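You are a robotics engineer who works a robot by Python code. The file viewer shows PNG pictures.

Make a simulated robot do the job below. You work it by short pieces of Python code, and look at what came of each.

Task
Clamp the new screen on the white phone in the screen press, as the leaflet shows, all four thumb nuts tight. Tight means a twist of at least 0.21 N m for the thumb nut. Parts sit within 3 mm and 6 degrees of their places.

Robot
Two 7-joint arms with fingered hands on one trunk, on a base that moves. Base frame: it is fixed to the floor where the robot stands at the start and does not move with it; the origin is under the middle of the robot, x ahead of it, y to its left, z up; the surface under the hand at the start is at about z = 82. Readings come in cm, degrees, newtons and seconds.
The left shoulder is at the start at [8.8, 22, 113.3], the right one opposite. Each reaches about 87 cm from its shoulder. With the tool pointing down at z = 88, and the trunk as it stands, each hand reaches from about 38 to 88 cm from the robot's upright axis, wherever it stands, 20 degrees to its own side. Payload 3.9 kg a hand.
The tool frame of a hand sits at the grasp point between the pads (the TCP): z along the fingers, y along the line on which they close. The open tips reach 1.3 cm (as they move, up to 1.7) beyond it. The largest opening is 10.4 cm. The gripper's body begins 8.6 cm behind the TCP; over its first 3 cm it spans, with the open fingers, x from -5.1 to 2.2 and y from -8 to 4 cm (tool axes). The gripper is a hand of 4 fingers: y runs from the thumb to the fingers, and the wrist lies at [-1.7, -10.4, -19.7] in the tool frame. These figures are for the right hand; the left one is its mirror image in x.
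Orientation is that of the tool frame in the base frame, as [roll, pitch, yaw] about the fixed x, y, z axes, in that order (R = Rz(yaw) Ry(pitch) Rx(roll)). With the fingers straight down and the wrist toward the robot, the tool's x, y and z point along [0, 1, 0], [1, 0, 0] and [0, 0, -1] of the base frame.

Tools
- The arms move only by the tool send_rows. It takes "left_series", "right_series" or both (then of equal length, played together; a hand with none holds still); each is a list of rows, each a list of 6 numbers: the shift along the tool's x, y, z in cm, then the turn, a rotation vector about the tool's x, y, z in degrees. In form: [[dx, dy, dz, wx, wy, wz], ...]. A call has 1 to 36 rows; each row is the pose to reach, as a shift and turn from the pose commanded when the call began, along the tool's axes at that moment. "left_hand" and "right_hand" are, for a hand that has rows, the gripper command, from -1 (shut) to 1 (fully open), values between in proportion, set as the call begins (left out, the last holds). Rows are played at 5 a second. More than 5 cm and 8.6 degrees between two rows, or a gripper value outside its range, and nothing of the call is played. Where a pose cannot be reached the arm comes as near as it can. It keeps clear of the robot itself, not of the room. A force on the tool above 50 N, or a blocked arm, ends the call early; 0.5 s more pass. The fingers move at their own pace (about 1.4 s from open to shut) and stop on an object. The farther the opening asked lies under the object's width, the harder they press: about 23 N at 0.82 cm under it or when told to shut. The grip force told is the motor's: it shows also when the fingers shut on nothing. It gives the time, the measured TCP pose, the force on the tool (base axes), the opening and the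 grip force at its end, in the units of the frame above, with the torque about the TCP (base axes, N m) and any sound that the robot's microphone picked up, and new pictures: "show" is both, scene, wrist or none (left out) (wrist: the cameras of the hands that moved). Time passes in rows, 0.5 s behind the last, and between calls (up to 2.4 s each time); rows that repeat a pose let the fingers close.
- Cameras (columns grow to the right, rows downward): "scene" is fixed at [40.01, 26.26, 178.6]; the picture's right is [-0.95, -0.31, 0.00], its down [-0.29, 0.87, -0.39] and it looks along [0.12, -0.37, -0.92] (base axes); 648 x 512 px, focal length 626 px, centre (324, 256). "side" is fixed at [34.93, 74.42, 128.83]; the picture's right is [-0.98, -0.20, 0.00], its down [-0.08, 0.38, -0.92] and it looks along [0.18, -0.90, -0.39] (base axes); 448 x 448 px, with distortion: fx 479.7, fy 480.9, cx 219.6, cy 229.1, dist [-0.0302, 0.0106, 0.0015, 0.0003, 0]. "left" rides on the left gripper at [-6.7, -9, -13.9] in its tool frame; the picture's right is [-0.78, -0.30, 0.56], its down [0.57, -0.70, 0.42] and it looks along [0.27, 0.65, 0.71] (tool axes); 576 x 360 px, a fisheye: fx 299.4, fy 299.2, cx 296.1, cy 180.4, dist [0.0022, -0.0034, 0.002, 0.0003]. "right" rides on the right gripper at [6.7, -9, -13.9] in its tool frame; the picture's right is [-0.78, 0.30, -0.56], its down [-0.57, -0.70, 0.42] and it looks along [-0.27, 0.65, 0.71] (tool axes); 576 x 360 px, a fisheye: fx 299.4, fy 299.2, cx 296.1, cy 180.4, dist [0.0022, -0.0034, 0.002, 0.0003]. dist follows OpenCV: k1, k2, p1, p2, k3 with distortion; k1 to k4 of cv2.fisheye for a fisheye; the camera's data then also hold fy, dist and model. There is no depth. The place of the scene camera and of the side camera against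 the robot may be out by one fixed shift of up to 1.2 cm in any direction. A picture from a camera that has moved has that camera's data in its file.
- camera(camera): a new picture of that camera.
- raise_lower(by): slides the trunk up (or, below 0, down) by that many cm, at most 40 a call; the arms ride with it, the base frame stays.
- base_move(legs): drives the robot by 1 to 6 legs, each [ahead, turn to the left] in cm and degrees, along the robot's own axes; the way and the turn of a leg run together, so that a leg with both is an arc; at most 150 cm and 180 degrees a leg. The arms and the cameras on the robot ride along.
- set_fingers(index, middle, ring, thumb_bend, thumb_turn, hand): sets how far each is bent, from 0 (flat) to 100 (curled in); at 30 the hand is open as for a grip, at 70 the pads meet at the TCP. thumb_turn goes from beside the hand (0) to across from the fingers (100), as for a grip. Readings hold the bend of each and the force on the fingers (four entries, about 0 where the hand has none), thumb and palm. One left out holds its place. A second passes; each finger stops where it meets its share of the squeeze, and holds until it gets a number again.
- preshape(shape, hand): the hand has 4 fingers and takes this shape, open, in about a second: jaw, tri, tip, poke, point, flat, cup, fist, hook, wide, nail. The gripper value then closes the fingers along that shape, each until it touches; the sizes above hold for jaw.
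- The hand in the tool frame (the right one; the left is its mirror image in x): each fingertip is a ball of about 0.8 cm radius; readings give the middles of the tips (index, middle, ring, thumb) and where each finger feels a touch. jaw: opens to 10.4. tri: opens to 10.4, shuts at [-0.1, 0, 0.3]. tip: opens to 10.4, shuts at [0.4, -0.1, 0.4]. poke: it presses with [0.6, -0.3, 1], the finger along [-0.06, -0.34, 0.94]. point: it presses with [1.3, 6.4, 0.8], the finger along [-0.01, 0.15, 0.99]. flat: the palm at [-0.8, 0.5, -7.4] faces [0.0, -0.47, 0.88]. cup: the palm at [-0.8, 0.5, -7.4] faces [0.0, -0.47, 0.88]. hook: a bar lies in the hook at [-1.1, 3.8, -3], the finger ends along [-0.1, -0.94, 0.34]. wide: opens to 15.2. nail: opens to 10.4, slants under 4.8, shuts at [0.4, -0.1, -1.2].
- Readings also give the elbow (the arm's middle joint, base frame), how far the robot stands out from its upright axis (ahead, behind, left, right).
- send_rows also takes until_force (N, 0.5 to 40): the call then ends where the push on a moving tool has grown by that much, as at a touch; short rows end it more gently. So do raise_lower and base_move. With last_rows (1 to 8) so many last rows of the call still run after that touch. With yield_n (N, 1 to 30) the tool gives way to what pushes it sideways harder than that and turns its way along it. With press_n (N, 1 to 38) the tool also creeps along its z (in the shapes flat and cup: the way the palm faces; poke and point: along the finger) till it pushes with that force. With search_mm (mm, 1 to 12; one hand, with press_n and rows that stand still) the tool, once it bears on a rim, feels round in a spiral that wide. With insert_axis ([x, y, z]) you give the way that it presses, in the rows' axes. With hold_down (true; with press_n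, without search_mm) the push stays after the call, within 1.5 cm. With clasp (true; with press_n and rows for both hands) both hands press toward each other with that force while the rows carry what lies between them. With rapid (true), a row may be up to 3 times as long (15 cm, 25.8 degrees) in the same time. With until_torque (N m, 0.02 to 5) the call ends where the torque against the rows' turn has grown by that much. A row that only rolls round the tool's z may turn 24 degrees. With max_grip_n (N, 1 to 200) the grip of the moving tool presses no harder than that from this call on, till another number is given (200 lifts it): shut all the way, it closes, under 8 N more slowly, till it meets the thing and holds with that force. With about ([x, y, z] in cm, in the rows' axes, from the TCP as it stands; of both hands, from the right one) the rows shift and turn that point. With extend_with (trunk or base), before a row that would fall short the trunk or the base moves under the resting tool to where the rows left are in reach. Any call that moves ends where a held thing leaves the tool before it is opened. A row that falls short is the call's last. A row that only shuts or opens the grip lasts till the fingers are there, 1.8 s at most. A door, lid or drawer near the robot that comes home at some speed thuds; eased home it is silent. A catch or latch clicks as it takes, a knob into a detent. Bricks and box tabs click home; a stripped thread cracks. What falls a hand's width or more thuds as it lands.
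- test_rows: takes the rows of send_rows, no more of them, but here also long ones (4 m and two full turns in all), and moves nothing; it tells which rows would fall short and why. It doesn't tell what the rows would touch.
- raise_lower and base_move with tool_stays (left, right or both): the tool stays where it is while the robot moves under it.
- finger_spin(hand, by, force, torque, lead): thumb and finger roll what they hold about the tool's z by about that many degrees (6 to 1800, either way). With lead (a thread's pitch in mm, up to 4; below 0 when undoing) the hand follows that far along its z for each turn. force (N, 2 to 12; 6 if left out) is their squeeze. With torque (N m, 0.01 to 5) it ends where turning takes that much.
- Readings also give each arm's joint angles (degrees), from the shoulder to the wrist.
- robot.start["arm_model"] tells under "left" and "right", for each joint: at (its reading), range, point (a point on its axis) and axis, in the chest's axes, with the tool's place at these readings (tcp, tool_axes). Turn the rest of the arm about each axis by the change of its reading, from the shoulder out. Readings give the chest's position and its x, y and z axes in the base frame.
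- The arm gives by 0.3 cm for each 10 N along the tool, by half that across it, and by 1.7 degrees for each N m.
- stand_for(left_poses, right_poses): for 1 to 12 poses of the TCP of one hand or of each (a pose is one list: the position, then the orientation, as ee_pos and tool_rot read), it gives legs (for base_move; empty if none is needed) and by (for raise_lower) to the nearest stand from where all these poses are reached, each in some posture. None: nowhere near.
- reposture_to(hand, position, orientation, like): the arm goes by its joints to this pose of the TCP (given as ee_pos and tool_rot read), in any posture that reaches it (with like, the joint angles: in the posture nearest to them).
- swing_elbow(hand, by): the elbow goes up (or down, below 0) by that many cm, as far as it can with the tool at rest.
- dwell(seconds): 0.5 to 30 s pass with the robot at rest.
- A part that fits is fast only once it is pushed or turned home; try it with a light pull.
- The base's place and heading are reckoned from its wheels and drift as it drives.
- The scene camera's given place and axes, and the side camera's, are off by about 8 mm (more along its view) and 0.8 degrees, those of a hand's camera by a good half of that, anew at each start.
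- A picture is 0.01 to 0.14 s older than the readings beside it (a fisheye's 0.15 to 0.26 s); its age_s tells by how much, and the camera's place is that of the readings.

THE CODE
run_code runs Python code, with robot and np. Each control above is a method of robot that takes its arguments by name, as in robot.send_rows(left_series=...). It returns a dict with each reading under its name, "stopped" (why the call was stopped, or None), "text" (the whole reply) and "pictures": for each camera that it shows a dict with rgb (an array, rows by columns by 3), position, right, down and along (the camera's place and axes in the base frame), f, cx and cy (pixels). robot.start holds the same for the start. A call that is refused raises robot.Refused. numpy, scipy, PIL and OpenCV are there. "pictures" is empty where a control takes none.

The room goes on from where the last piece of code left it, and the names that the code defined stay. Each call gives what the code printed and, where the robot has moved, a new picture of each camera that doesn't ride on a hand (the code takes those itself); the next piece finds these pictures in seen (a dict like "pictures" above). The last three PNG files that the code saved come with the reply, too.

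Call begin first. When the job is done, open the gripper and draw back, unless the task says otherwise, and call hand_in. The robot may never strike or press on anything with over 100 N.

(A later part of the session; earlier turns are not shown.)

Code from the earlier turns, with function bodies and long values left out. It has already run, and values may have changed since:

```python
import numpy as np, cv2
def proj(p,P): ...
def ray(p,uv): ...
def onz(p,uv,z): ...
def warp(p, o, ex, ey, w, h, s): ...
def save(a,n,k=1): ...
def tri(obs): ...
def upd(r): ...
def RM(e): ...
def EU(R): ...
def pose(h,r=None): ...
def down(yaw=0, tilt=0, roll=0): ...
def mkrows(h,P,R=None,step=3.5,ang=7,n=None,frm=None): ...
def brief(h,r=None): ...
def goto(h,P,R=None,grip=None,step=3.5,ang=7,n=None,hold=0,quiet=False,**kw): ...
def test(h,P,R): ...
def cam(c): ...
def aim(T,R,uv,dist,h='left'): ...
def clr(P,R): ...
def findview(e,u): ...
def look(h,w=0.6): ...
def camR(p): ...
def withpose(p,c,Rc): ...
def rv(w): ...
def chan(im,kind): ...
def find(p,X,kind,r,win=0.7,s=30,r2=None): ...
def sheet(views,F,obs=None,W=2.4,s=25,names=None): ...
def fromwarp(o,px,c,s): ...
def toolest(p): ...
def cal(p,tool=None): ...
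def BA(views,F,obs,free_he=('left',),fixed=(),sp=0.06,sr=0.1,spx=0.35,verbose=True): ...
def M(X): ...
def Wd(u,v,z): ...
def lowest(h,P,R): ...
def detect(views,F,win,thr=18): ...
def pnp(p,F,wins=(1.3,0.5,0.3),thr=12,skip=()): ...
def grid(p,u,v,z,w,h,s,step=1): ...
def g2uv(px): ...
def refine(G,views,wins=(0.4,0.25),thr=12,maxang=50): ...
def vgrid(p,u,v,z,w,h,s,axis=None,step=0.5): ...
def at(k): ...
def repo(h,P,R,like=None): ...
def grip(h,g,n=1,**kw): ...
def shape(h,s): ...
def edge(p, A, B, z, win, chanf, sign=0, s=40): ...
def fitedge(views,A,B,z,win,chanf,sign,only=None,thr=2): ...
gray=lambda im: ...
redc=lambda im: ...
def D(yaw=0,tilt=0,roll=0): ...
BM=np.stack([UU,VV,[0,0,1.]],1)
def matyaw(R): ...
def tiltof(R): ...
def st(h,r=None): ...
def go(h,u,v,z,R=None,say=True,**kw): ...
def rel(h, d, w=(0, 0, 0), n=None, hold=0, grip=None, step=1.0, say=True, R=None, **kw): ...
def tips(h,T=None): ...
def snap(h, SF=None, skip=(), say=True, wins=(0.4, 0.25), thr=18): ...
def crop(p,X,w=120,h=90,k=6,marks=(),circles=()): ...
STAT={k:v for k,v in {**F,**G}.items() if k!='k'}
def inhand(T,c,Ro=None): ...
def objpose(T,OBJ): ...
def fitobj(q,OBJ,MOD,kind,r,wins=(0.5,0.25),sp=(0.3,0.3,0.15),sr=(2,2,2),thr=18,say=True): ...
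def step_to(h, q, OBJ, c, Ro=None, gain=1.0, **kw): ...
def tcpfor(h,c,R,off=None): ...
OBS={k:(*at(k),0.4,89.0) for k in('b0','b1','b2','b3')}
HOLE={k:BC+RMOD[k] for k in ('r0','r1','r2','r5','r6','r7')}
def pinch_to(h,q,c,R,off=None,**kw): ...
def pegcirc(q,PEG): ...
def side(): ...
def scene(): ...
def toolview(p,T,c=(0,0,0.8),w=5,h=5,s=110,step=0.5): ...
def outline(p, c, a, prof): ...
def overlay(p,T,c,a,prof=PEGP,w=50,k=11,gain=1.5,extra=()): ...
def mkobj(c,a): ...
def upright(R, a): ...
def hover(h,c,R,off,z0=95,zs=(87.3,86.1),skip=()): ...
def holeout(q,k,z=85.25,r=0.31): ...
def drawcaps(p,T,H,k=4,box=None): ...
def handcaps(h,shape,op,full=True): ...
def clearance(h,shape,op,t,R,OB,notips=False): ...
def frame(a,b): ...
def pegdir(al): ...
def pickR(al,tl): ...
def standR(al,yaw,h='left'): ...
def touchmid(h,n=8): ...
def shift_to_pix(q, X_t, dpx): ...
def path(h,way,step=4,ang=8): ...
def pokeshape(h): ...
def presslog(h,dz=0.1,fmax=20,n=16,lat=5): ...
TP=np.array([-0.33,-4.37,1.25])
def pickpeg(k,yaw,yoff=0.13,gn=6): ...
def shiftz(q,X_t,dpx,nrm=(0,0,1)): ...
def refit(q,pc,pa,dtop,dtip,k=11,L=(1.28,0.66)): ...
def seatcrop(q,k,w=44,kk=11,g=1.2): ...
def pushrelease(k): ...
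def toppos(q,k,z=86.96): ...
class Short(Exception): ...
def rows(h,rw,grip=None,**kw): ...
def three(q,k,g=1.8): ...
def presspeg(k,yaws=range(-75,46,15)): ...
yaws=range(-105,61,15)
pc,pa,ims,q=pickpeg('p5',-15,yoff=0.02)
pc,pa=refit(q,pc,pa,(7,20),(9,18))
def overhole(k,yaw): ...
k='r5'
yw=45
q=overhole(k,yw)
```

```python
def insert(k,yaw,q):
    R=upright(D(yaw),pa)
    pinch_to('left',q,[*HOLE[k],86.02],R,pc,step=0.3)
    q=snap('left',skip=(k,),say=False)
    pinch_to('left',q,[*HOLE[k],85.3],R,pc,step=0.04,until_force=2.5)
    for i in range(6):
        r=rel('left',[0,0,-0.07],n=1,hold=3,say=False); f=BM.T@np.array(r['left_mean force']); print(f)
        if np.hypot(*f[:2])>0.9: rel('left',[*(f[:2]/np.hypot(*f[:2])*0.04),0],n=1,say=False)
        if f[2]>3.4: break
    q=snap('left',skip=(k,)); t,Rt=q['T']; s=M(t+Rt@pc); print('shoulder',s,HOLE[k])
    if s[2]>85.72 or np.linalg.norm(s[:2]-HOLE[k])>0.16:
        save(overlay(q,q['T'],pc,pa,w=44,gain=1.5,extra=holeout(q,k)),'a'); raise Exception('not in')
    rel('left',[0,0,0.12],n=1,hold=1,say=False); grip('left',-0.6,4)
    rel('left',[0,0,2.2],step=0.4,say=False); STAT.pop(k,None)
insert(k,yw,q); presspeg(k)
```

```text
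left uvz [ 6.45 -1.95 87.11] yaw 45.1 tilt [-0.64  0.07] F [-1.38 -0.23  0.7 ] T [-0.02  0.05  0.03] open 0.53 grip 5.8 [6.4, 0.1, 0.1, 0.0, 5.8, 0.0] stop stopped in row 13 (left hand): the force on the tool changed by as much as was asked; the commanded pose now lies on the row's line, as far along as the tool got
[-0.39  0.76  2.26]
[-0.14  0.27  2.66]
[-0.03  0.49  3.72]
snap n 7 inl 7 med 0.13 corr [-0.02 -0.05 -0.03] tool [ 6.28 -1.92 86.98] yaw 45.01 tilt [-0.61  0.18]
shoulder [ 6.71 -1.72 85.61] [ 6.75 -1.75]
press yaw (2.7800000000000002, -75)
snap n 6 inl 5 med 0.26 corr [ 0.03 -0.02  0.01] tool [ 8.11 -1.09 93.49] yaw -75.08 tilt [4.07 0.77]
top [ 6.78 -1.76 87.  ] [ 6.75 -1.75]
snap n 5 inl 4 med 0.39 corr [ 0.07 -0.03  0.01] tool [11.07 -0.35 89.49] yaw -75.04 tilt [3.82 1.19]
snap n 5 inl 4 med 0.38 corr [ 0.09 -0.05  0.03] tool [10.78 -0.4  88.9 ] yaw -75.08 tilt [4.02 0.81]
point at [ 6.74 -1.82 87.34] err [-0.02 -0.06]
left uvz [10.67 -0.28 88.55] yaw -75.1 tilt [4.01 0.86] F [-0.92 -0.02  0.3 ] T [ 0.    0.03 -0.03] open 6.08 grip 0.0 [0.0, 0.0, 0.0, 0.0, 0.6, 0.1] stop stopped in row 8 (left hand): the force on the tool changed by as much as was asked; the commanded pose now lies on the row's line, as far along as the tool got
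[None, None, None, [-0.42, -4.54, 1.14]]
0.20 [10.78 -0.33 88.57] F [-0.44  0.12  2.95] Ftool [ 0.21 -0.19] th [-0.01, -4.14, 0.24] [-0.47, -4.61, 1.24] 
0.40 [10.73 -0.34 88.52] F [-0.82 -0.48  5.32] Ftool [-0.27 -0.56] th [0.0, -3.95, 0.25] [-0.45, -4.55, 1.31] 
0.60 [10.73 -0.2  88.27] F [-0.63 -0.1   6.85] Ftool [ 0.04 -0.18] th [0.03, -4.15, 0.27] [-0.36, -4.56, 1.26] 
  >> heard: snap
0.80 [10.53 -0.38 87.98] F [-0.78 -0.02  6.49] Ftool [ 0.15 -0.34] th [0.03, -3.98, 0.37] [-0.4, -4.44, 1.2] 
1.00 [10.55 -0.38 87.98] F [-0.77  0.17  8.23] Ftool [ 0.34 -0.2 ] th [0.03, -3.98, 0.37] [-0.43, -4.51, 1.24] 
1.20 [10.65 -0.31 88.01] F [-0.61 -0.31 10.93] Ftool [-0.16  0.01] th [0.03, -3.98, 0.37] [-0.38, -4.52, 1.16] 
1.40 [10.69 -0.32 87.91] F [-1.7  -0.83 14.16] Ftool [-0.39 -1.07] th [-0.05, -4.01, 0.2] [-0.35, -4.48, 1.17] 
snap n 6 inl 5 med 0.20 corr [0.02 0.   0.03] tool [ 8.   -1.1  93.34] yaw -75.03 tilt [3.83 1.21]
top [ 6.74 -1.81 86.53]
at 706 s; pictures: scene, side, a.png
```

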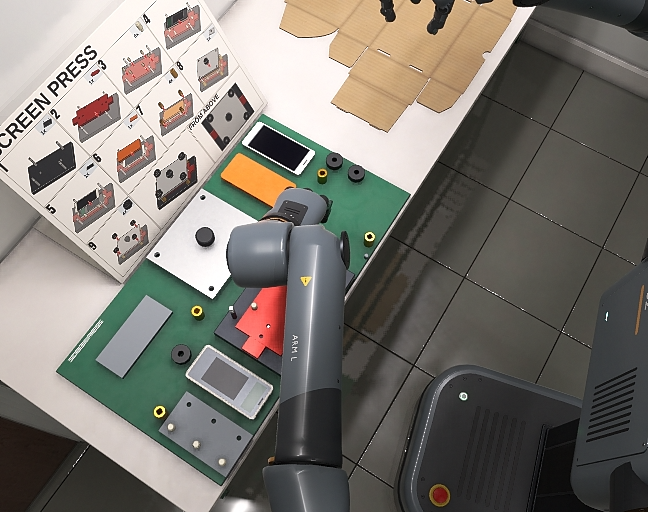

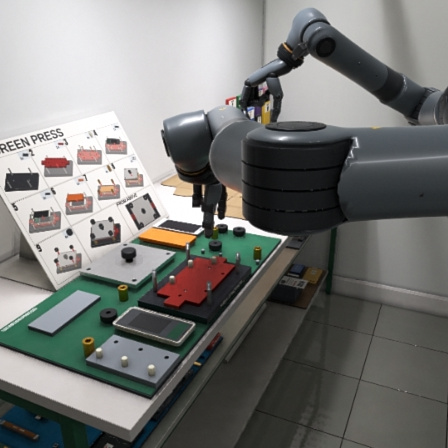

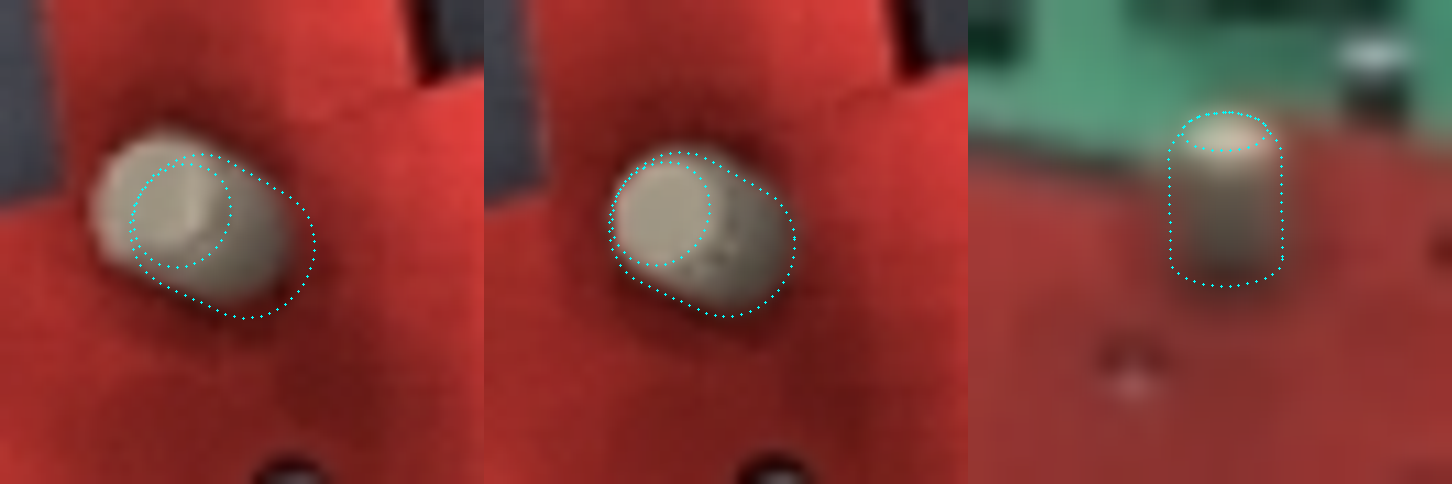

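```python
pc,pa,ims,q=pickpeg('p2',-45,yoff=-0.02)
save(np.hstack(ims),'a')
```

```text
clear (1.32, 'p0', [1.1, 3.1, -2.1])
snap n 4 inl 4 med 0.20 corr [-0.02 -0.09  0.01] tool [-24.79  -2.46  87.32] yaw -45.10 tilt [-0.12 -0.15]
snap n 3 inl 3 med 0.29 corr [-0.04 -0.01  0.08] tool [-24.98  -2.37  85.47] yaw -45.14 tilt [-0.05 -0.13]
point at [-24.71  -2.68  85.12] err [-0.03  0.02]
left uvz [-25.07  -2.3   85.21] yaw -44.6 tilt [0.07 0.35] F [0.19 0.05 2.1 ] T [ 0.02 -0.03 -0.02] open 2.09 grip 0.1 [0.6, 0.1, 0.1, 0.0, 0.0, 0.0] stop stopped in row 11 (left hand): the force on the tool changed by as much as was asked; the commanded pose now lies on the row's line, as far along as the tool got
snap n 2 inl 1 med 0.35 corr [ 0.07 -0.1  -0.02] tool [-25.02  -2.4   85.2 ] yaw -44.76 tilt [0.09 0.37]
peg in tool [-0.45  0.02  0.4 ]
left uvz [-25.05  -2.28  85.24] yaw -44.7 tilt [0.07 0.35] F [1.1  0.19 0.36] T [ 0.   -0.01  0.02] open 0.46 grip 6.6 [7.1, 0.0, 0.0, 0.0, 5.9, 0.1] stop None
[-0.66, 0.87, 0.42] [0.02, -1.26, 0.26] [[-0.56, 0.36, 0.48], None, None, [-0.17, -0.47, 0.28]]
snap n 2 inl 1 med 0.36 corr [ 0.06 -0.08 -0.03] tool [-24.98  -2.37  85.17] yaw -44.76 tilt [0.09 0.37]
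left uvz [-24.98  -2.27  88.62] yaw -44.7 tilt [0.07 0.35] F [0.51 0.02 0.5 ] T [ 0.   -0.01  0.02] open 0.42 grip 6.0 [6.0, 0.0, 0.1, 0.1, 6.2, 0.1] stop None
[-0.66, 0.87, 0.42] [0.02, -1.26, 0.26] [[-0.59, 0.46, 0.39], None, None, [-0.17, -0.56, 0.35]]
snap n 4 inl 4 med 0.21 corr [-0.   -0.04  0.04] tool [-24.99  -2.38  88.54] yaw -44.79 tilt [0.05 0.34]
[-0.45 -0.03  1.32] [-0.   -0.01  1.  ]
at 724 s; pictures: scene, side, a.png
```

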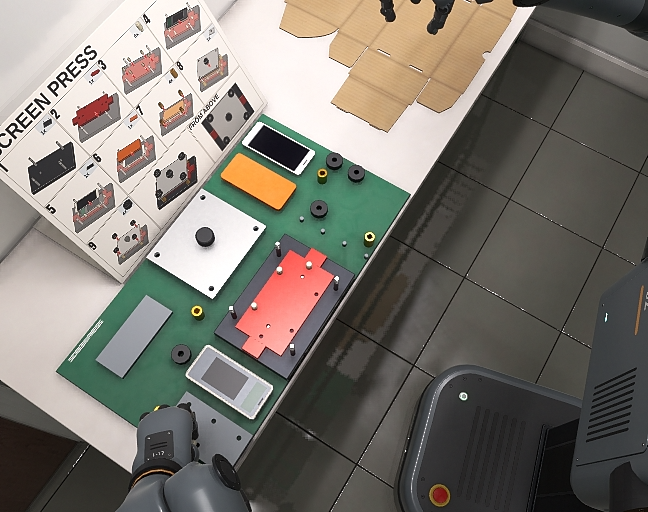

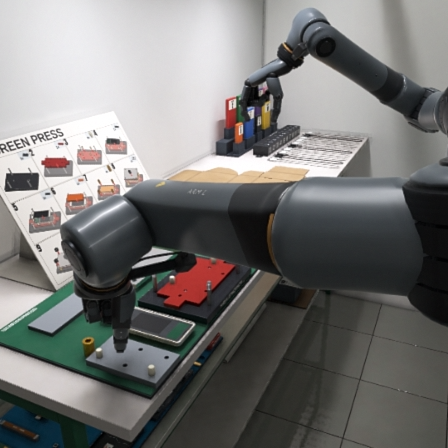

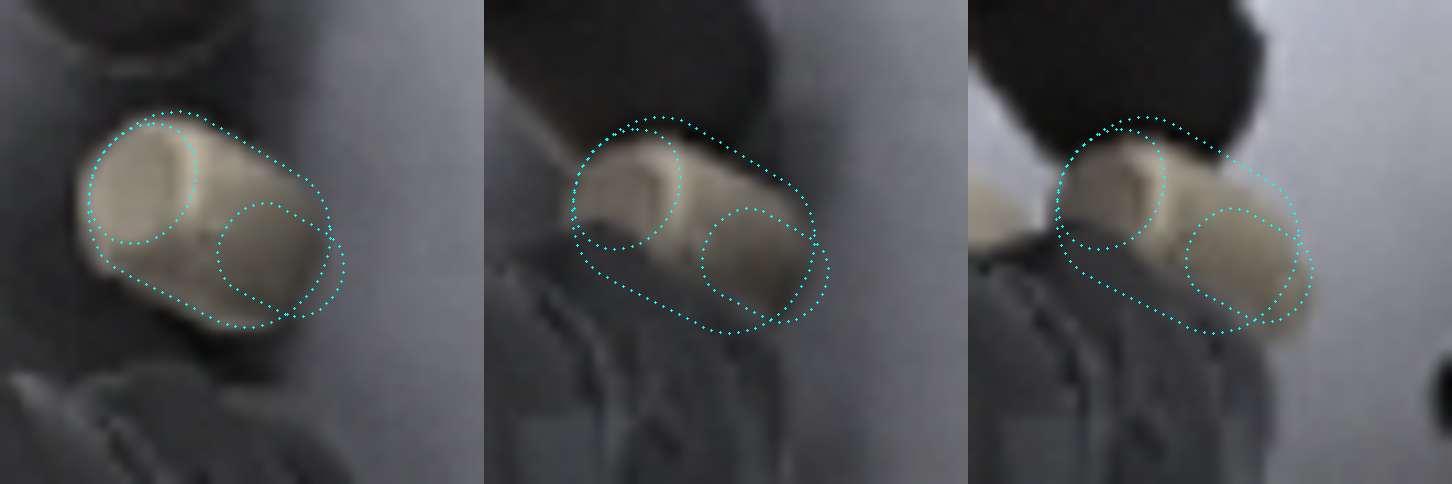

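```python
pc,pa=refit(q,pc,pa,(0,18),(3,20))
k='r2'; yw=35; q=overhole(k,yw)
```

```text
refit [-0.41 -0.15  1.32] [-0.01 -0.02  1.  ]
(1.51, 'b2', [0.0, -3.1, -2.7])
snap n 8 inl 8 med 0.15 corr [ 0.03  0.   -0.01] tool [-7.1  -1.95 88.69] yaw 34.99 tilt [-0.87  0.67]
snap n 8 inl 7 med 0.15 corr [-0.03 -0.04  0.02] tool [-7.24 -1.86 87.44] yaw 35.05 tilt [-1.16  1.03]
point at [-6.84 -1.73 86.12] err [-0.1   0.03]
at 733 s; pictures: scene, side, a.png
```

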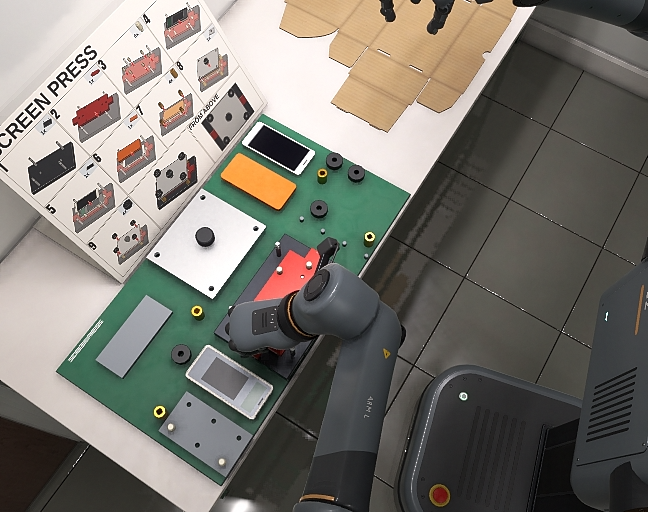

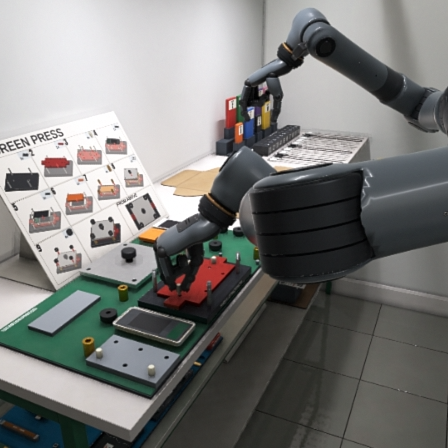

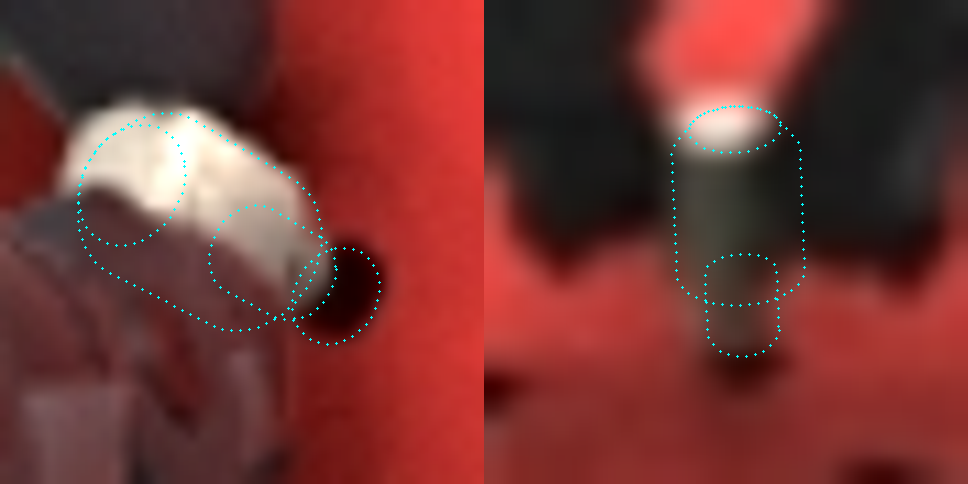

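```python
pc,pa=refit(q,pc,pa,(-8,-14),(-5,-10))
insert(k,yw,q); presspeg(k,range(-45,46,15))
```

```text
refit [-0.4  -0.06  1.32] [-0.01 -0.04  1.  ]
left uvz [-7.03 -1.87 87.1 ] yaw 35.2 tilt [-1.86  1.26] F [0.58 0.14 1.3 ] T [ 0.03 -0.01 -0.01] open 0.54 grip 5.6 [6.6, 0.0, 0.0, 0.1, 6.1, 0.0] stop stopped in row 11 (left hand): the force on the tool changed by as much as was asked; the commanded pose now lies on the row's line, as far along as the tool got
[-0.37  0.45  2.11]
[-0.13  0.36  2.64]
[-0.09  0.26  3.83]
snap n 7 inl 7 med 0.23 corr [-0.02  0.02 -0.01] tool [-7.01 -1.89 86.99] yaw 35.03 tilt [-1.88  1.19]
shoulder [-6.68 -1.68 85.65] [-6.74 -1.75]
press yaw (2.82, 30)
snap n 10 inl 10 med 0.18 corr [-0.01 -0.03  0.03] tool [-7.69 -0.73 93.42] yaw 29.89 tilt [-2.13  3.43]
top [-6.66 -1.7  87.  ] [-6.74 -1.75]
snap n 7 inl 7 med 0.10 corr [-0.04  0.01 -0.  ] tool [-9.11  1.79 89.4 ] yaw 29.97 tilt [-1.7   3.72]
snap n 7 inl 7 med 0.15 corr [ 0.    0.04 -0.  ] tool [-9.11  1.8  88.91] yaw 29.90 tilt [-2.13  3.44]
point at [-6.69 -1.74 87.35] err [ 0.   -0.01]
left uvz [-9.07  1.81 88.54] yaw 29.9 tilt [-2.03  3.33] F [1.31 0.11 2.  ] T [-0.1  -0.06 -0.05] open 6.59 grip 0.1 [0.1, 0.0, 0.1, 0.0, 1.6, 0.1] stop stopped in row 9 (left hand): the force on the tool changed by as much as was asked; the commanded pose now lies on the row's line, as far along as the tool got
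[None, None, None, [-0.22, -4.57, 1.37]]
0.20 [-9.01  1.71 88.46] F [0.01 0.09 3.6 ] Ftool [-0.05  0.32] th [-0.05, -4.11, 0.29] [-0.31, -4.69, 1.3] 
0.40 [-9.19  1.86 88.53] F [ 0.25 -0.32  4.47] Ftool [-0.06 -0.1 ] th [-0.02, -3.85, 0.2] [-0.38, -4.4, 1.21] 
0.60 [-9.1   1.86 88.38] F [ 0.33 -0.18  6.37] Ftool [-0.2   0.12] th [0.0, -3.83, 0.2] [-0.39, -4.33, 1.13] 
0.80 [-9.14  1.69 88.2 ] F [-0.15 -0.58  7.5 ] Ftool [0.41 0.07] th [0.02, -3.85, 0.27] [-0.44, -4.3, 1.37] 
  >> heard: snap
1.00 [-9.12  1.76 87.96] F [ 0.06 -0.52  6.89] Ftool [ 0.2  -0.02] th [0.05, -4.07, 0.23] [-0.29, -4.38, 1.21] 
1.20 [-9.14  1.74 87.94] F [-0.23 -1.55 10.25] Ftool [ 0.96 -0.56] th [0.0, -3.93, 0.26] [-0.34, -4.45, 1.17] 
1.40 [-9.24  1.73 88.07] F [-0.31 -2.05 12.89] Ftool [ 1.26 -0.84] th [0.0, -3.93, 0.26] [-0.43, -4.43, 1.24] 
snap n 10 inl 9 med 0.15 corr [-0.02  0.03 -0.03] tool [-7.78 -0.95 93.44] yaw 29.85 tilt [-1.98  3.41]
top [-6.67 -1.72 86.53]
at 765 s; pictures: scene, side, a.png
```

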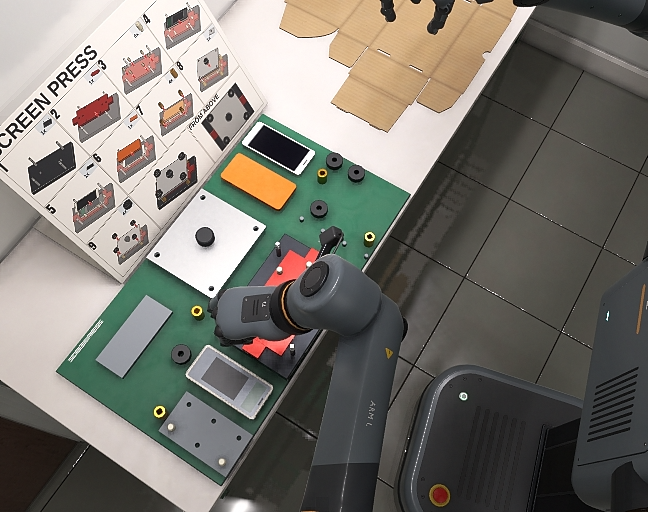

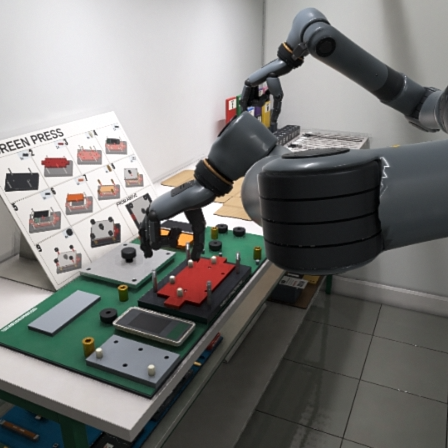

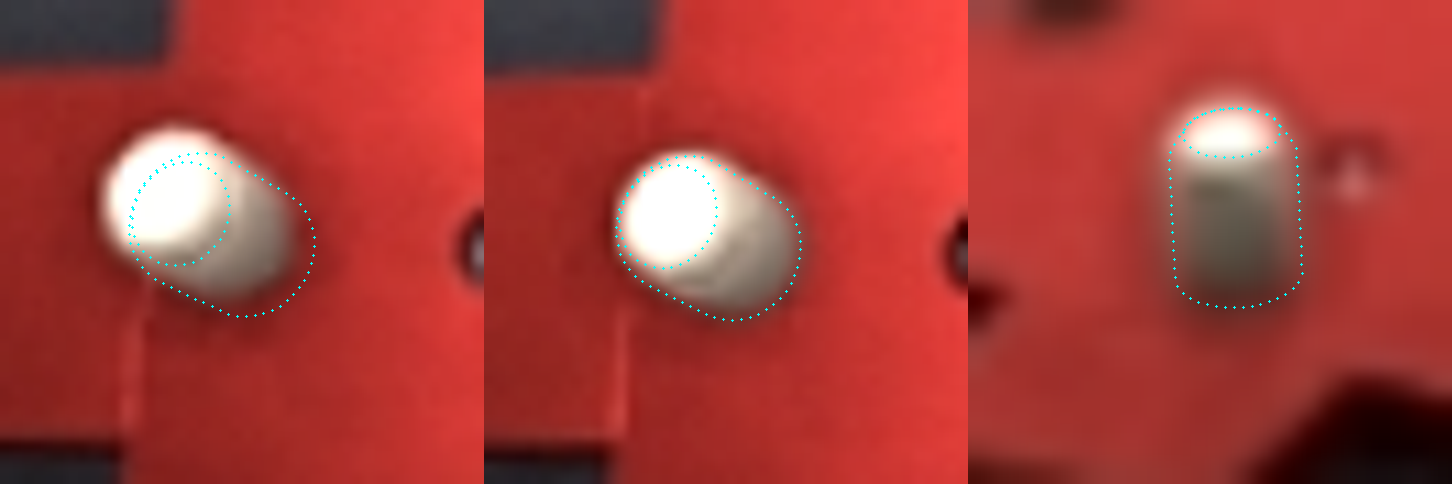

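```python
pc,pa,ims,q=pickpeg('p4',-15,yoff=-0.04)
pc,pa=refit(q,pc,pa,(0,10),(0,10))
k='r6'; yw=0; q=overhole(k,yw)
```

```text
clear (4.52, 'p0', [1.1, 3.1, -2.1])
snap n 2 inl 1 med 1.14 corr [-0.    0.01  0.  ] tool [-24.96  -7.07  87.05] yaw -14.95 tilt [-0.16  0.04]
snap n 1 inl 1 med 0.20 corr [-0.05  0.1   0.02] tool [-25.23  -6.89  85.65] yaw -14.89 tilt [-0.12  0.05]
point at [-24.84  -7.03  85.3 ] err [-0.15  0.16]
left uvz [-25.07  -7.04  85.16] yaw -14.9 tilt [ 0.21 -0.37] F [-0.54 -0.34  1.7 ] T [-0.01 -0.03  0.01] open 2.01 grip 0.0 [2.0, 0.0, 0.0, 0.1, 0.0, 0.1] stop stopped in row 15 (left hand): the force on the tool changed by as much as was asked; the commanded pose now lies on the row's line, as far along as the tool got
snap n 1 inl 1 med 0.11 corr [-0.06  0.04 -0.04] tool [-25.15  -6.95  85.11] yaw -15.45 tilt [ 0.07 -0.33]
peg in tool [-0.5  -0.11  0.31]
left uvz [-25.07  -7.03  85.15] yaw -15.5 tilt [ 0.11 -0.34] F [0.04 0.12 0.62] T [ 0.   -0.01 -0.03] open 0.44 grip 6.1 [6.1, 0.0, 0.0, 0.0, 6.7, 0.0] stop None
[-0.77, 0.99, 0.41] [0.12, -1.07, 0.27] [[-0.49, 0.53, 0.46], None, None, [-0.23, -0.48, 0.44]]
snap n 1 inl 1 med 0.11 corr [-0.06  0.04 -0.03] tool [-25.15  -6.94  85.11] yaw -15.45 tilt [ 0.06 -0.33]
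left uvz [-25.16  -7.09  88.52] yaw -15.5 tilt [ 0.02 -0.32] F [-0.48  0.71 -0.3 ] T [-0.01 -0.02  0.01] open 0.57 grip 5.7 [6.5, 0.0, 0.0, 0.0, 6.4, 0.0] stop None
[-0.77, 0.99, 0.41] [0.04, -0.95, 0.26] [[-0.61, 0.51, 0.45], None, None, [-0.35, -0.38, 0.27]]
snap n 2 inl 1 med 1.35 corr [ 0.04 -0.02 -0.01] tool [-25.08  -7.1   88.54] yaw -15.52 tilt [ 0.13 -0.36]
[-0.5  -0.11  1.26] [0.   0.01 1.  ]
refit [-0.48 -0.17  1.26] [0. 0. 1.]
(0.92, 'b2', [0.0, -2.8, -1.6])
snap n 10 inl 9 med 0.11 corr [-0.01 -0.02  0.03] tool [-3.86 -5.03 88.45] yaw 0.20 tilt [ 0.43 -0.1 ]
snap n 9 inl 8 med 0.16 corr [-0.04  0.02  0.03] tool [-3.95 -5.01 87.38] yaw 0.21 tilt [ 0.05 -0.36]
point at [-3.47 -5.19 86.12] err [ 0.03 -0.01]
at 792 s; pictures: scene, side, a.png
```

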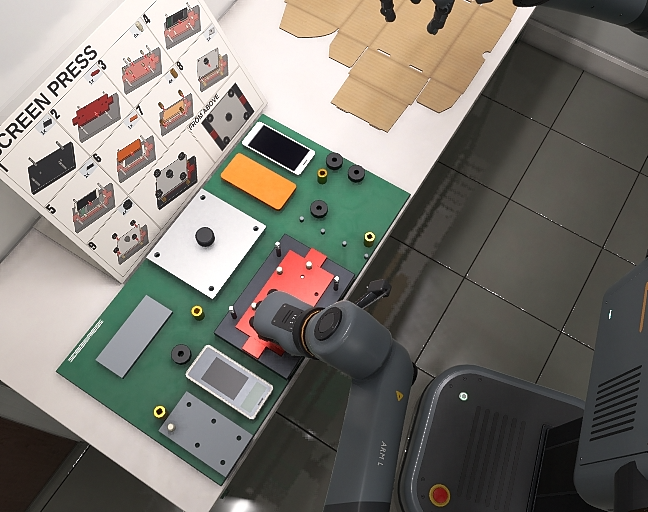

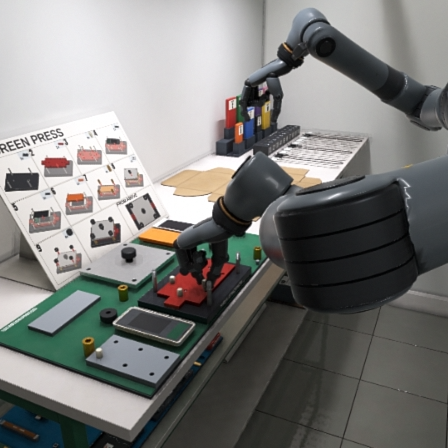

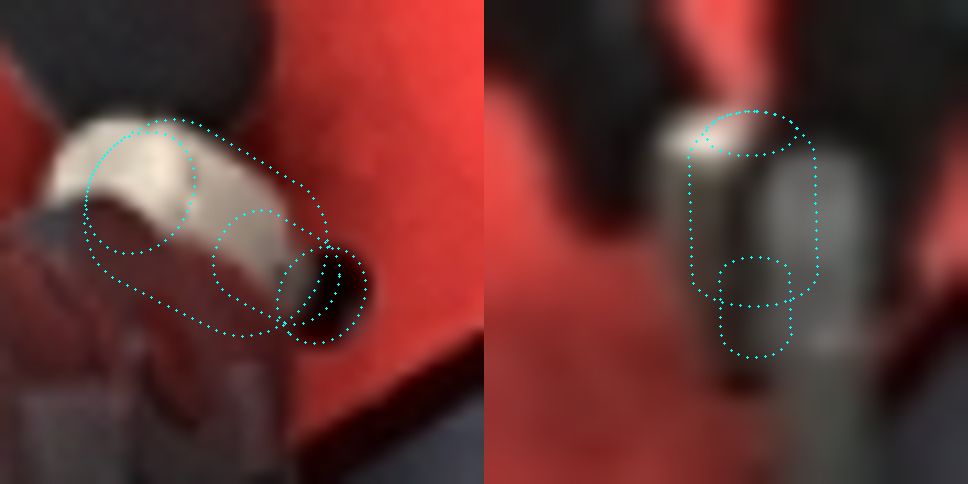

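```python
pc,pa=refit(q,pc,pa,(-32,-8),(-23,-4))
R=upright(D(yw),pa); pinch_to('left',q,[*HOLE[k],86.1],R,pc,step=0.3); q=snap('left',skip=(k,)); t,Rt=q['T']; print(M(t+Rt@pc),HOLE[k])
save(np.hstack([overlay(q,q['T'],pc,pa,w=44,gain=1.5,extra=holeout(q,k)),overlay(side(),q['T'],pc,pa,w=22,k=22)]),'a')
```

```text
refit [-0.34 -0.04  1.26] [-0.01 -0.02  1.  ]
snap n 8 inl 7 med 0.17 corr [ 0.03 -0.02  0.01] tool [-3.86 -5.22 87.34] yaw -0.36 tilt [-0.64  1.38]
[-3.53 -5.23 86.07] [-3.5  -5.19]
at 794 s; pictures: scene, side, a.png
```

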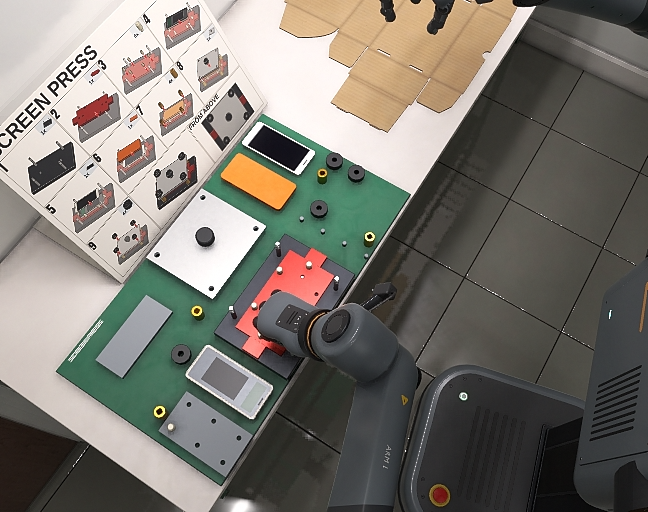

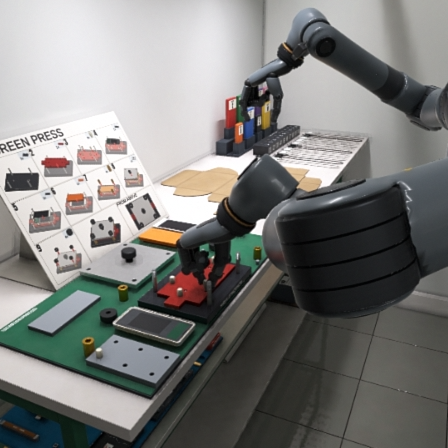

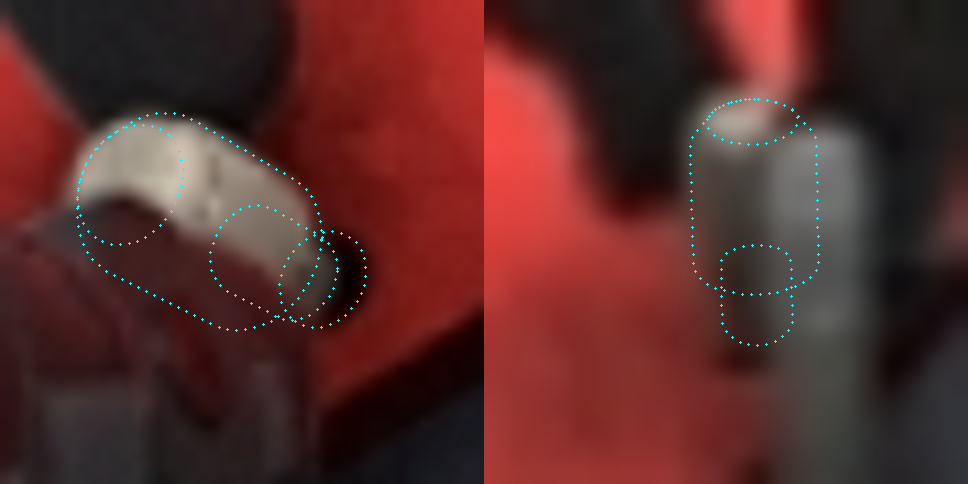

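```python
insert(k,yw,q); presspeg(k,range(-60,46,15))
```

```text
left uvz [-3.82 -5.15 87.06] yaw 0.2 tilt [-1.  1.] F [ 0.02 -0.1   1.7 ] T [ 0.02 -0.03 -0.01] open 0.28 grip 6.0 [6.4, 0.0, 0.0, 0.1, 6.4, 0.0] stop stopped in row 9 (left hand): the force on the tool changed by as much as was asked; the commanded pose now lies on the row's line, as far along as the tool got
[-0.08 -0.62  0.67]
[-0.34 -1.19  2.28]
[-0.27 -0.24  2.6 ]
[ 0.02 -0.15  3.75]
snap n 7 inl 7 med 0.14 corr [ 0.12 -0.04  0.02] tool [-3.8  -5.15 86.98] yaw 0.09 tilt [-0.68  1.47]
shoulder [-3.48 -5.16 85.71] [-3.5  -5.19]
press yaw (1.6700000000000002, -60)
snap n 6 inl 6 med 0.18 corr [-0.02 -0.08  0.01] tool [-2.44 -4.4  93.33] yaw -60.17 tilt [3.19 2.02]
top [-3.5  -5.21 87.  ] [-3.5  -5.19]
snap n 5 inl 4 med 0.28 corr [ 0.02 -0.08 -0.05] tool [ 0.11 -2.88 89.58] yaw -60.10 tilt [3.21 1.7 ]
snap n 4 inl 3 med 0.11 corr [ 0.06 -0.06 -0.02] tool [ 0.01 -2.75 88.85] yaw -60.21 tilt [3.7  2.09]
point at [-3.53 -5.15 87.28] err [-0.03  0.04]
left uvz [-0.04 -2.63 88.59] yaw -60.1 tilt [3.64 2.09] F [-0.03 -0.73  0.4 ] T [-0.05  0.03  0.03] open 6.09 grip 0.0 [0.0, 0.1, 0.1, 0.0, 0.5, 0.0] stop stopped in row 8 (left hand): the force on the tool changed by as much as was asked; the commanded pose now lies on the row's line, as far along as the tool got
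[None, None, None, [-0.37, -4.47, 1.21]]
0.20 [-0.05 -2.63 88.42] F [-0.55 -0.34  3.67] Ftool [-0.03 -0.38] th [0.01, -4.1, 0.25] [-0.36, -4.63, 1.35] 
0.40 [ 0.16 -2.65 88.51] F [ 0.36 -0.05  5.11] Ftool [-0.22  0.65] th [0.04, -3.98, 0.28] [-0.43, -4.49, 1.17] 
0.60 [-0.04 -2.8  88.28] F [-1.2  -0.45  6.58] Ftool [ 0.21 -0.83] th [0.09, -3.96, 0.19] [-0.44, -4.46, 1.2] 
  >> heard: snap
0.80 [-0.02 -2.56 88.11] F [-0.9  -0.29  8.5 ] Ftool [ 0.21 -0.36] th [-0.02, -3.7, 0.22] [-0.44, -4.26, 1.33] 
1.00 [-0.03 -2.62 87.91] F [-0.39 -0.09  7.71] Ftool [0.13 0.13] th [-0.06, -3.95, 0.27] [-0.41, -4.36, 1.2] 
1.20 [ 0.01 -2.64 87.86] F [-0.62 -0.47 10.52] Ftool [-0.08 -0.11] th [0.04, -3.95, 0.19] [-0.39, -4.47, 1.23] 
1.40 [-0.05 -2.61 87.86] F [-1.47 -0.53 13.7 ] Ftool [ 0.32 -0.7 ] th [0.0, -3.87, 0.32] [-0.41, -4.38, 1.27] 
snap n 6 inl 4 med 0.24 corr [-0.01 -0.01  0.02] tool [-2.51 -4.3  93.25] yaw -59.67 tilt [3.63 2.06]
top [-3.51 -5.22 86.53]
at 829 s; pictures: scene, side, a.png
```

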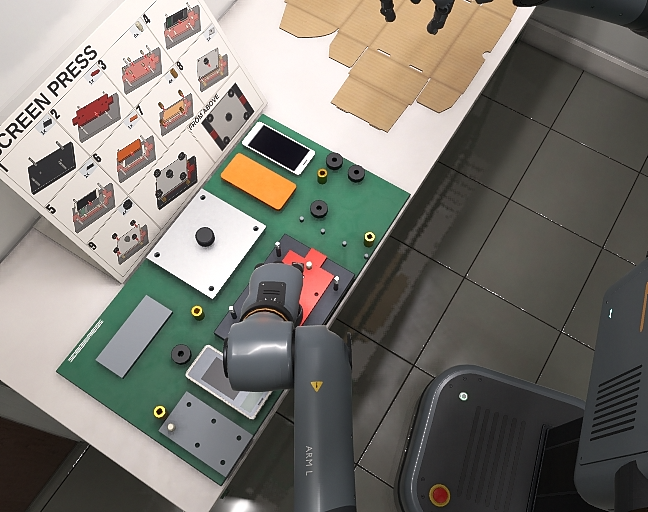

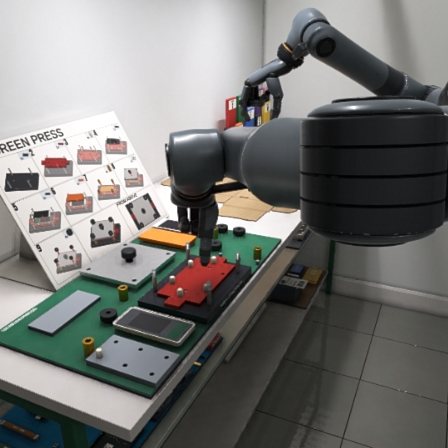

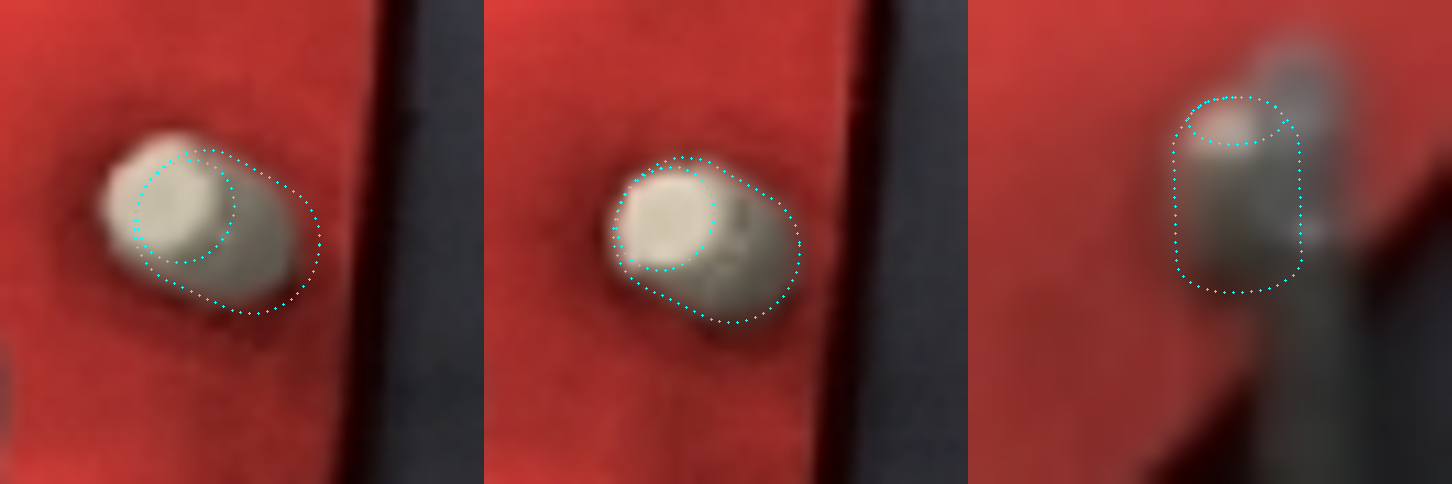

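```python
for i in (1,2,3,4,5): STAT['h%d'%i]=[Wd(*at('p%d'%i),83.85),'dark',0.3]
go('left',-18,0,96,D(-70),say=False)
print(test('left',Wd(*at('p0'),85.2),D(-80)).split('\n')[0])
pc,pa,ims,q=pickpeg('p0',-80,yoff=-0.04)
k='r7'; yw=0; q=overhole(k,yw)
```

```text
every row is in reach
clear (1.2, 's0', [1.1, 2.1, -2.3])
snap n 5 inl 5 med 0.15 corr [ 0.12 -0.   -0.01] tool [-24.74   2.22  87.25] yaw -80.15 tilt [0.22 0.04]
snap n 5 inl 4 med 0.11 corr [ 0.03 -0.05  0.07] tool [-24.69   2.23  85.65] yaw -80.16 tilt [0.13 0.1 ]
point at [-24.66   1.82  85.29] err [0.01 0.02]
left uvz [-24.77   2.19  85.19] yaw -80.1 tilt [0.08 0.12] F [-0.77  0.64  1.5 ] T [-0.   -0.03  0.02] open 2.08 grip 0.0 [1.6, 0.0, 0.1, 0.1, 0.1, 0.0] stop stopped in row 14 (left hand): the force on the tool changed by as much as was asked; the commanded pose now lies on the row's line, as far along as the tool got
snap n 4 inl 4 med 0.08 corr [0.04 0.   0.01] tool [-24.71   2.2   85.16] yaw -80.10 tilt [0.12 0.14]
peg in tool [-0.4  -0.03  0.36]
left uvz [-24.8    2.14  85.19] yaw -79.5 tilt [-0.26 -0.25] F [ 0.7  -0.1   0.74] T [-0.03 -0.01  0.  ] open 0.58 grip 2.7 [4.8, 0.0, 0.1, 0.0, 2.7, 0.0] stop None
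[-0.85, 0.94, 0.49] [0.01, -1.22, 0.17] [[-0.56, 0.54, 0.56], None, None, [-0.2, -0.69, 0.15]]
snap n 4 inl 4 med 0.11 corr [ 0.05 -0.04  0.04] tool [-24.73   2.15  85.18] yaw -79.64 tilt [-0.25 -0.19]
left uvz [-24.71   2.14  88.45] yaw -79.5 tilt [-0.36 -0.27] F [-0.06 -1.87  0.2 ] T [-0.   -0.03  0.01] open 0.42 grip 5.2 [3.9, 0.1, 0.0, 0.1, 3.9, 0.0] stop None
[-0.69, 0.91, 0.42] [0.07, -1.17, 0.28] [[-0.48, 0.39, 0.41], None, None, [-0.15, -0.59, 0.27]]
snap n 5 inl 5 med 0.13 corr [ 0.07 -0.01  0.02] tool [-24.67   2.17  88.5 ] yaw -79.60 tilt [-0.22 -0.15]
[-0.35 -0.01  1.34] [0. 0. 1.]
(1.58, 'qr5', [-1.0, 2.9, -1.0])
snap n 7 inl 7 med 0.22 corr [ 0.05 -0.1   0.06] tool [ 3.15 -5.32 88.54] yaw -0.30 tilt [ 0.25 -0.74]
snap n 7 inl 7 med 0.10 corr [0.01 0.01 0.01] tool [ 3.11 -5.14 87.52] yaw 0.22 tilt [-0.02 -0.37]
point at [ 3.46 -5.16 86.19] err [-0.05  0.03]
at 858 s; pictures: scene, side, a.png
```

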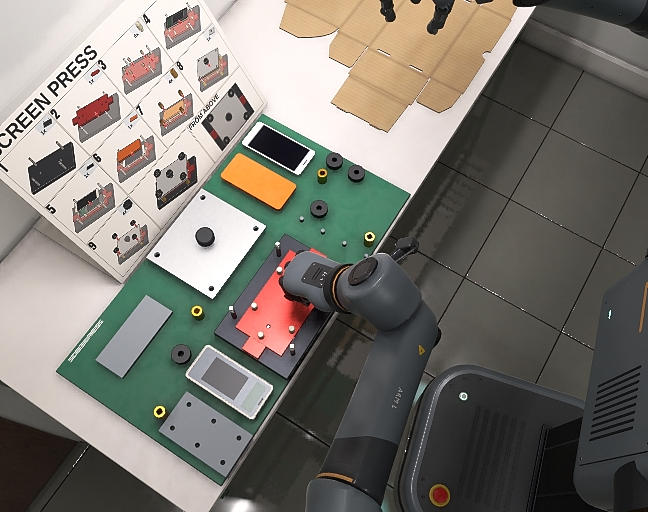

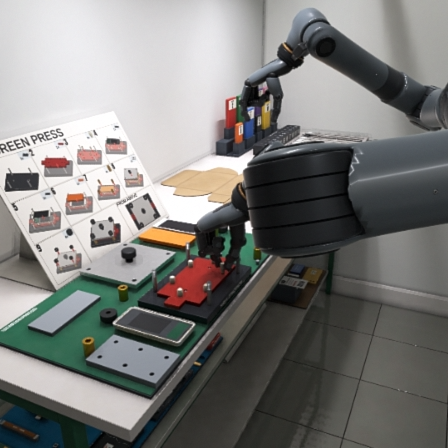

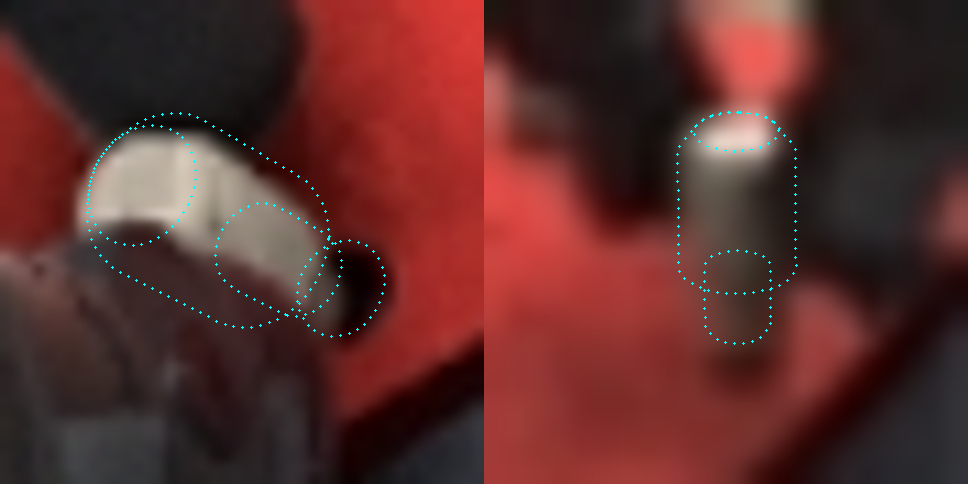

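```python
STAT['h0']=[Wd(*at('p0'),83.85),'dark',0.3]
pc,pa=refit(q,pc,pa,(-4,14),(0,19))
insert(k,yw,q); presspeg(k,range(-45,46,15))
```

```text
refit [-0.3  -0.1   1.34] [-0.   -0.02  1.  ]
left uvz [ 3.23 -4.98 87.2 ] yaw -0.3 tilt [0.11 1.4 ] F [0.52 1.26 0.9 ] T [-0.03  0.    0.02] open 0.51 grip 5.7 [6.0, 0.1, 0.1, 0.0, 5.8, 0.0] stop stopped in row 13 (left hand): the force on the tool changed by as much as was asked; the commanded pose now lies on the row's line, as far along as the tool got
[0.04 0.03 1.77]
[0.22 0.11 2.71]
[ 0.04 -0.15  3.1 ]
[ 0.39 -0.21  4.71]
snap n 6 inl 6 med 0.13 corr [-0.03 -0.03 -0.06] tool [ 3.29 -5.12 86.89] yaw -0.26 tilt [0.09 1.5 ]
shoulder [ 3.59 -5.19 85.55] [ 3.5  -5.19]
press yaw (2.03, 30)
snap n 11 inl 9 med 0.15 corr [-0.01 -0.01  0.02] tool [ 2.52 -4.26 93.21] yaw 30.08 tilt [-2.1   3.21]
top [ 3.53 -5.15 87.  ] [ 3.5  -5.19]
snap n 9 inl 7 med 0.14 corr [-0.09 -0.05  0.01] tool [ 1.17 -1.52 89.46] yaw 30.10 tilt [-1.62  3.52]
snap n 9 inl 8 med 0.18 corr [-0.01 -0.01 -0.02] tool [ 1.12 -1.64 88.83] yaw 30.06 tilt [-2.35  3.51]
point at [ 3.54 -5.17 87.26] err [0.02 0.  ]
left uvz [ 1.21 -1.7  88.5 ] yaw 30.0 tilt [-2.31  3.4 ] F [-0.07  0.29  0.5 ] T [-0.    0.02 -0.02] open 6.15 grip 0.1 [0.0, 0.0, 0.0, 0.1, 0.1, 0.1] stop stopped in row 8 (left hand): the force on the tool changed by as much as was asked; the commanded pose now lies on the row's line, as far along as the tool got
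None
0.20 [ 1.13 -1.63 88.47] F [ 0.08 -0.24  3.03] Ftool [ 0.06 -0.03] th [0.08, -3.99, 0.15] [-0.39, -4.41, 1.17] 
0.40 [ 1.24 -1.58 88.53] F [ 0.34 -0.39  4.39] Ftool [-0.09 -0.21] th [-0.06, -4.11, 0.31] [-0.37, -4.68, 1.21] 
0.60 [ 1.2 -1.7 88.3] F [ 0.83 -0.64  6.79] Ftool [-0.4  -0.52] th [-0.03, -4.04, 0.34] [-0.31, -4.43, 1.17] 
  >> heard: snap
0.80 [ 1.17 -1.61 88.13] F [ 0.44 -0.07  6.76] Ftool [-0.35  0.17] th [0.05, -3.77, 0.25] [-0.42, -4.24, 1.17] 
1.00 [ 1.29 -1.69 87.97] F [ 0.44 -0.18  8.34] Ftool [-0.29  0.16] th [0.04, -3.88, 0.31] [-0.4, -4.39, 1.18] 
1.20 [ 1.27 -1.69 87.92] F [ 0.41 -0.83 11.11] Ftool [ 0.04 -0.22] th [0.04, -3.88, 0.31] [-0.4, -4.41, 1.13] 
1.40 [ 1.18 -1.72 88.02] F [-0.34 -1.08 13.08] Ftool [0.78 0.06] th [0.0, -3.89, 0.19] [-0.36, -4.3, 1.22] 
snap n 11 inl 9 med 0.13 corr [ 0.07 -0.08 -0.01] tool [ 2.58 -4.24 93.26] yaw 29.59 tilt [-1.83  3.82]
top [ 3.55 -5.17 86.53]
at 892 s; pictures: scene, side, a.png
```

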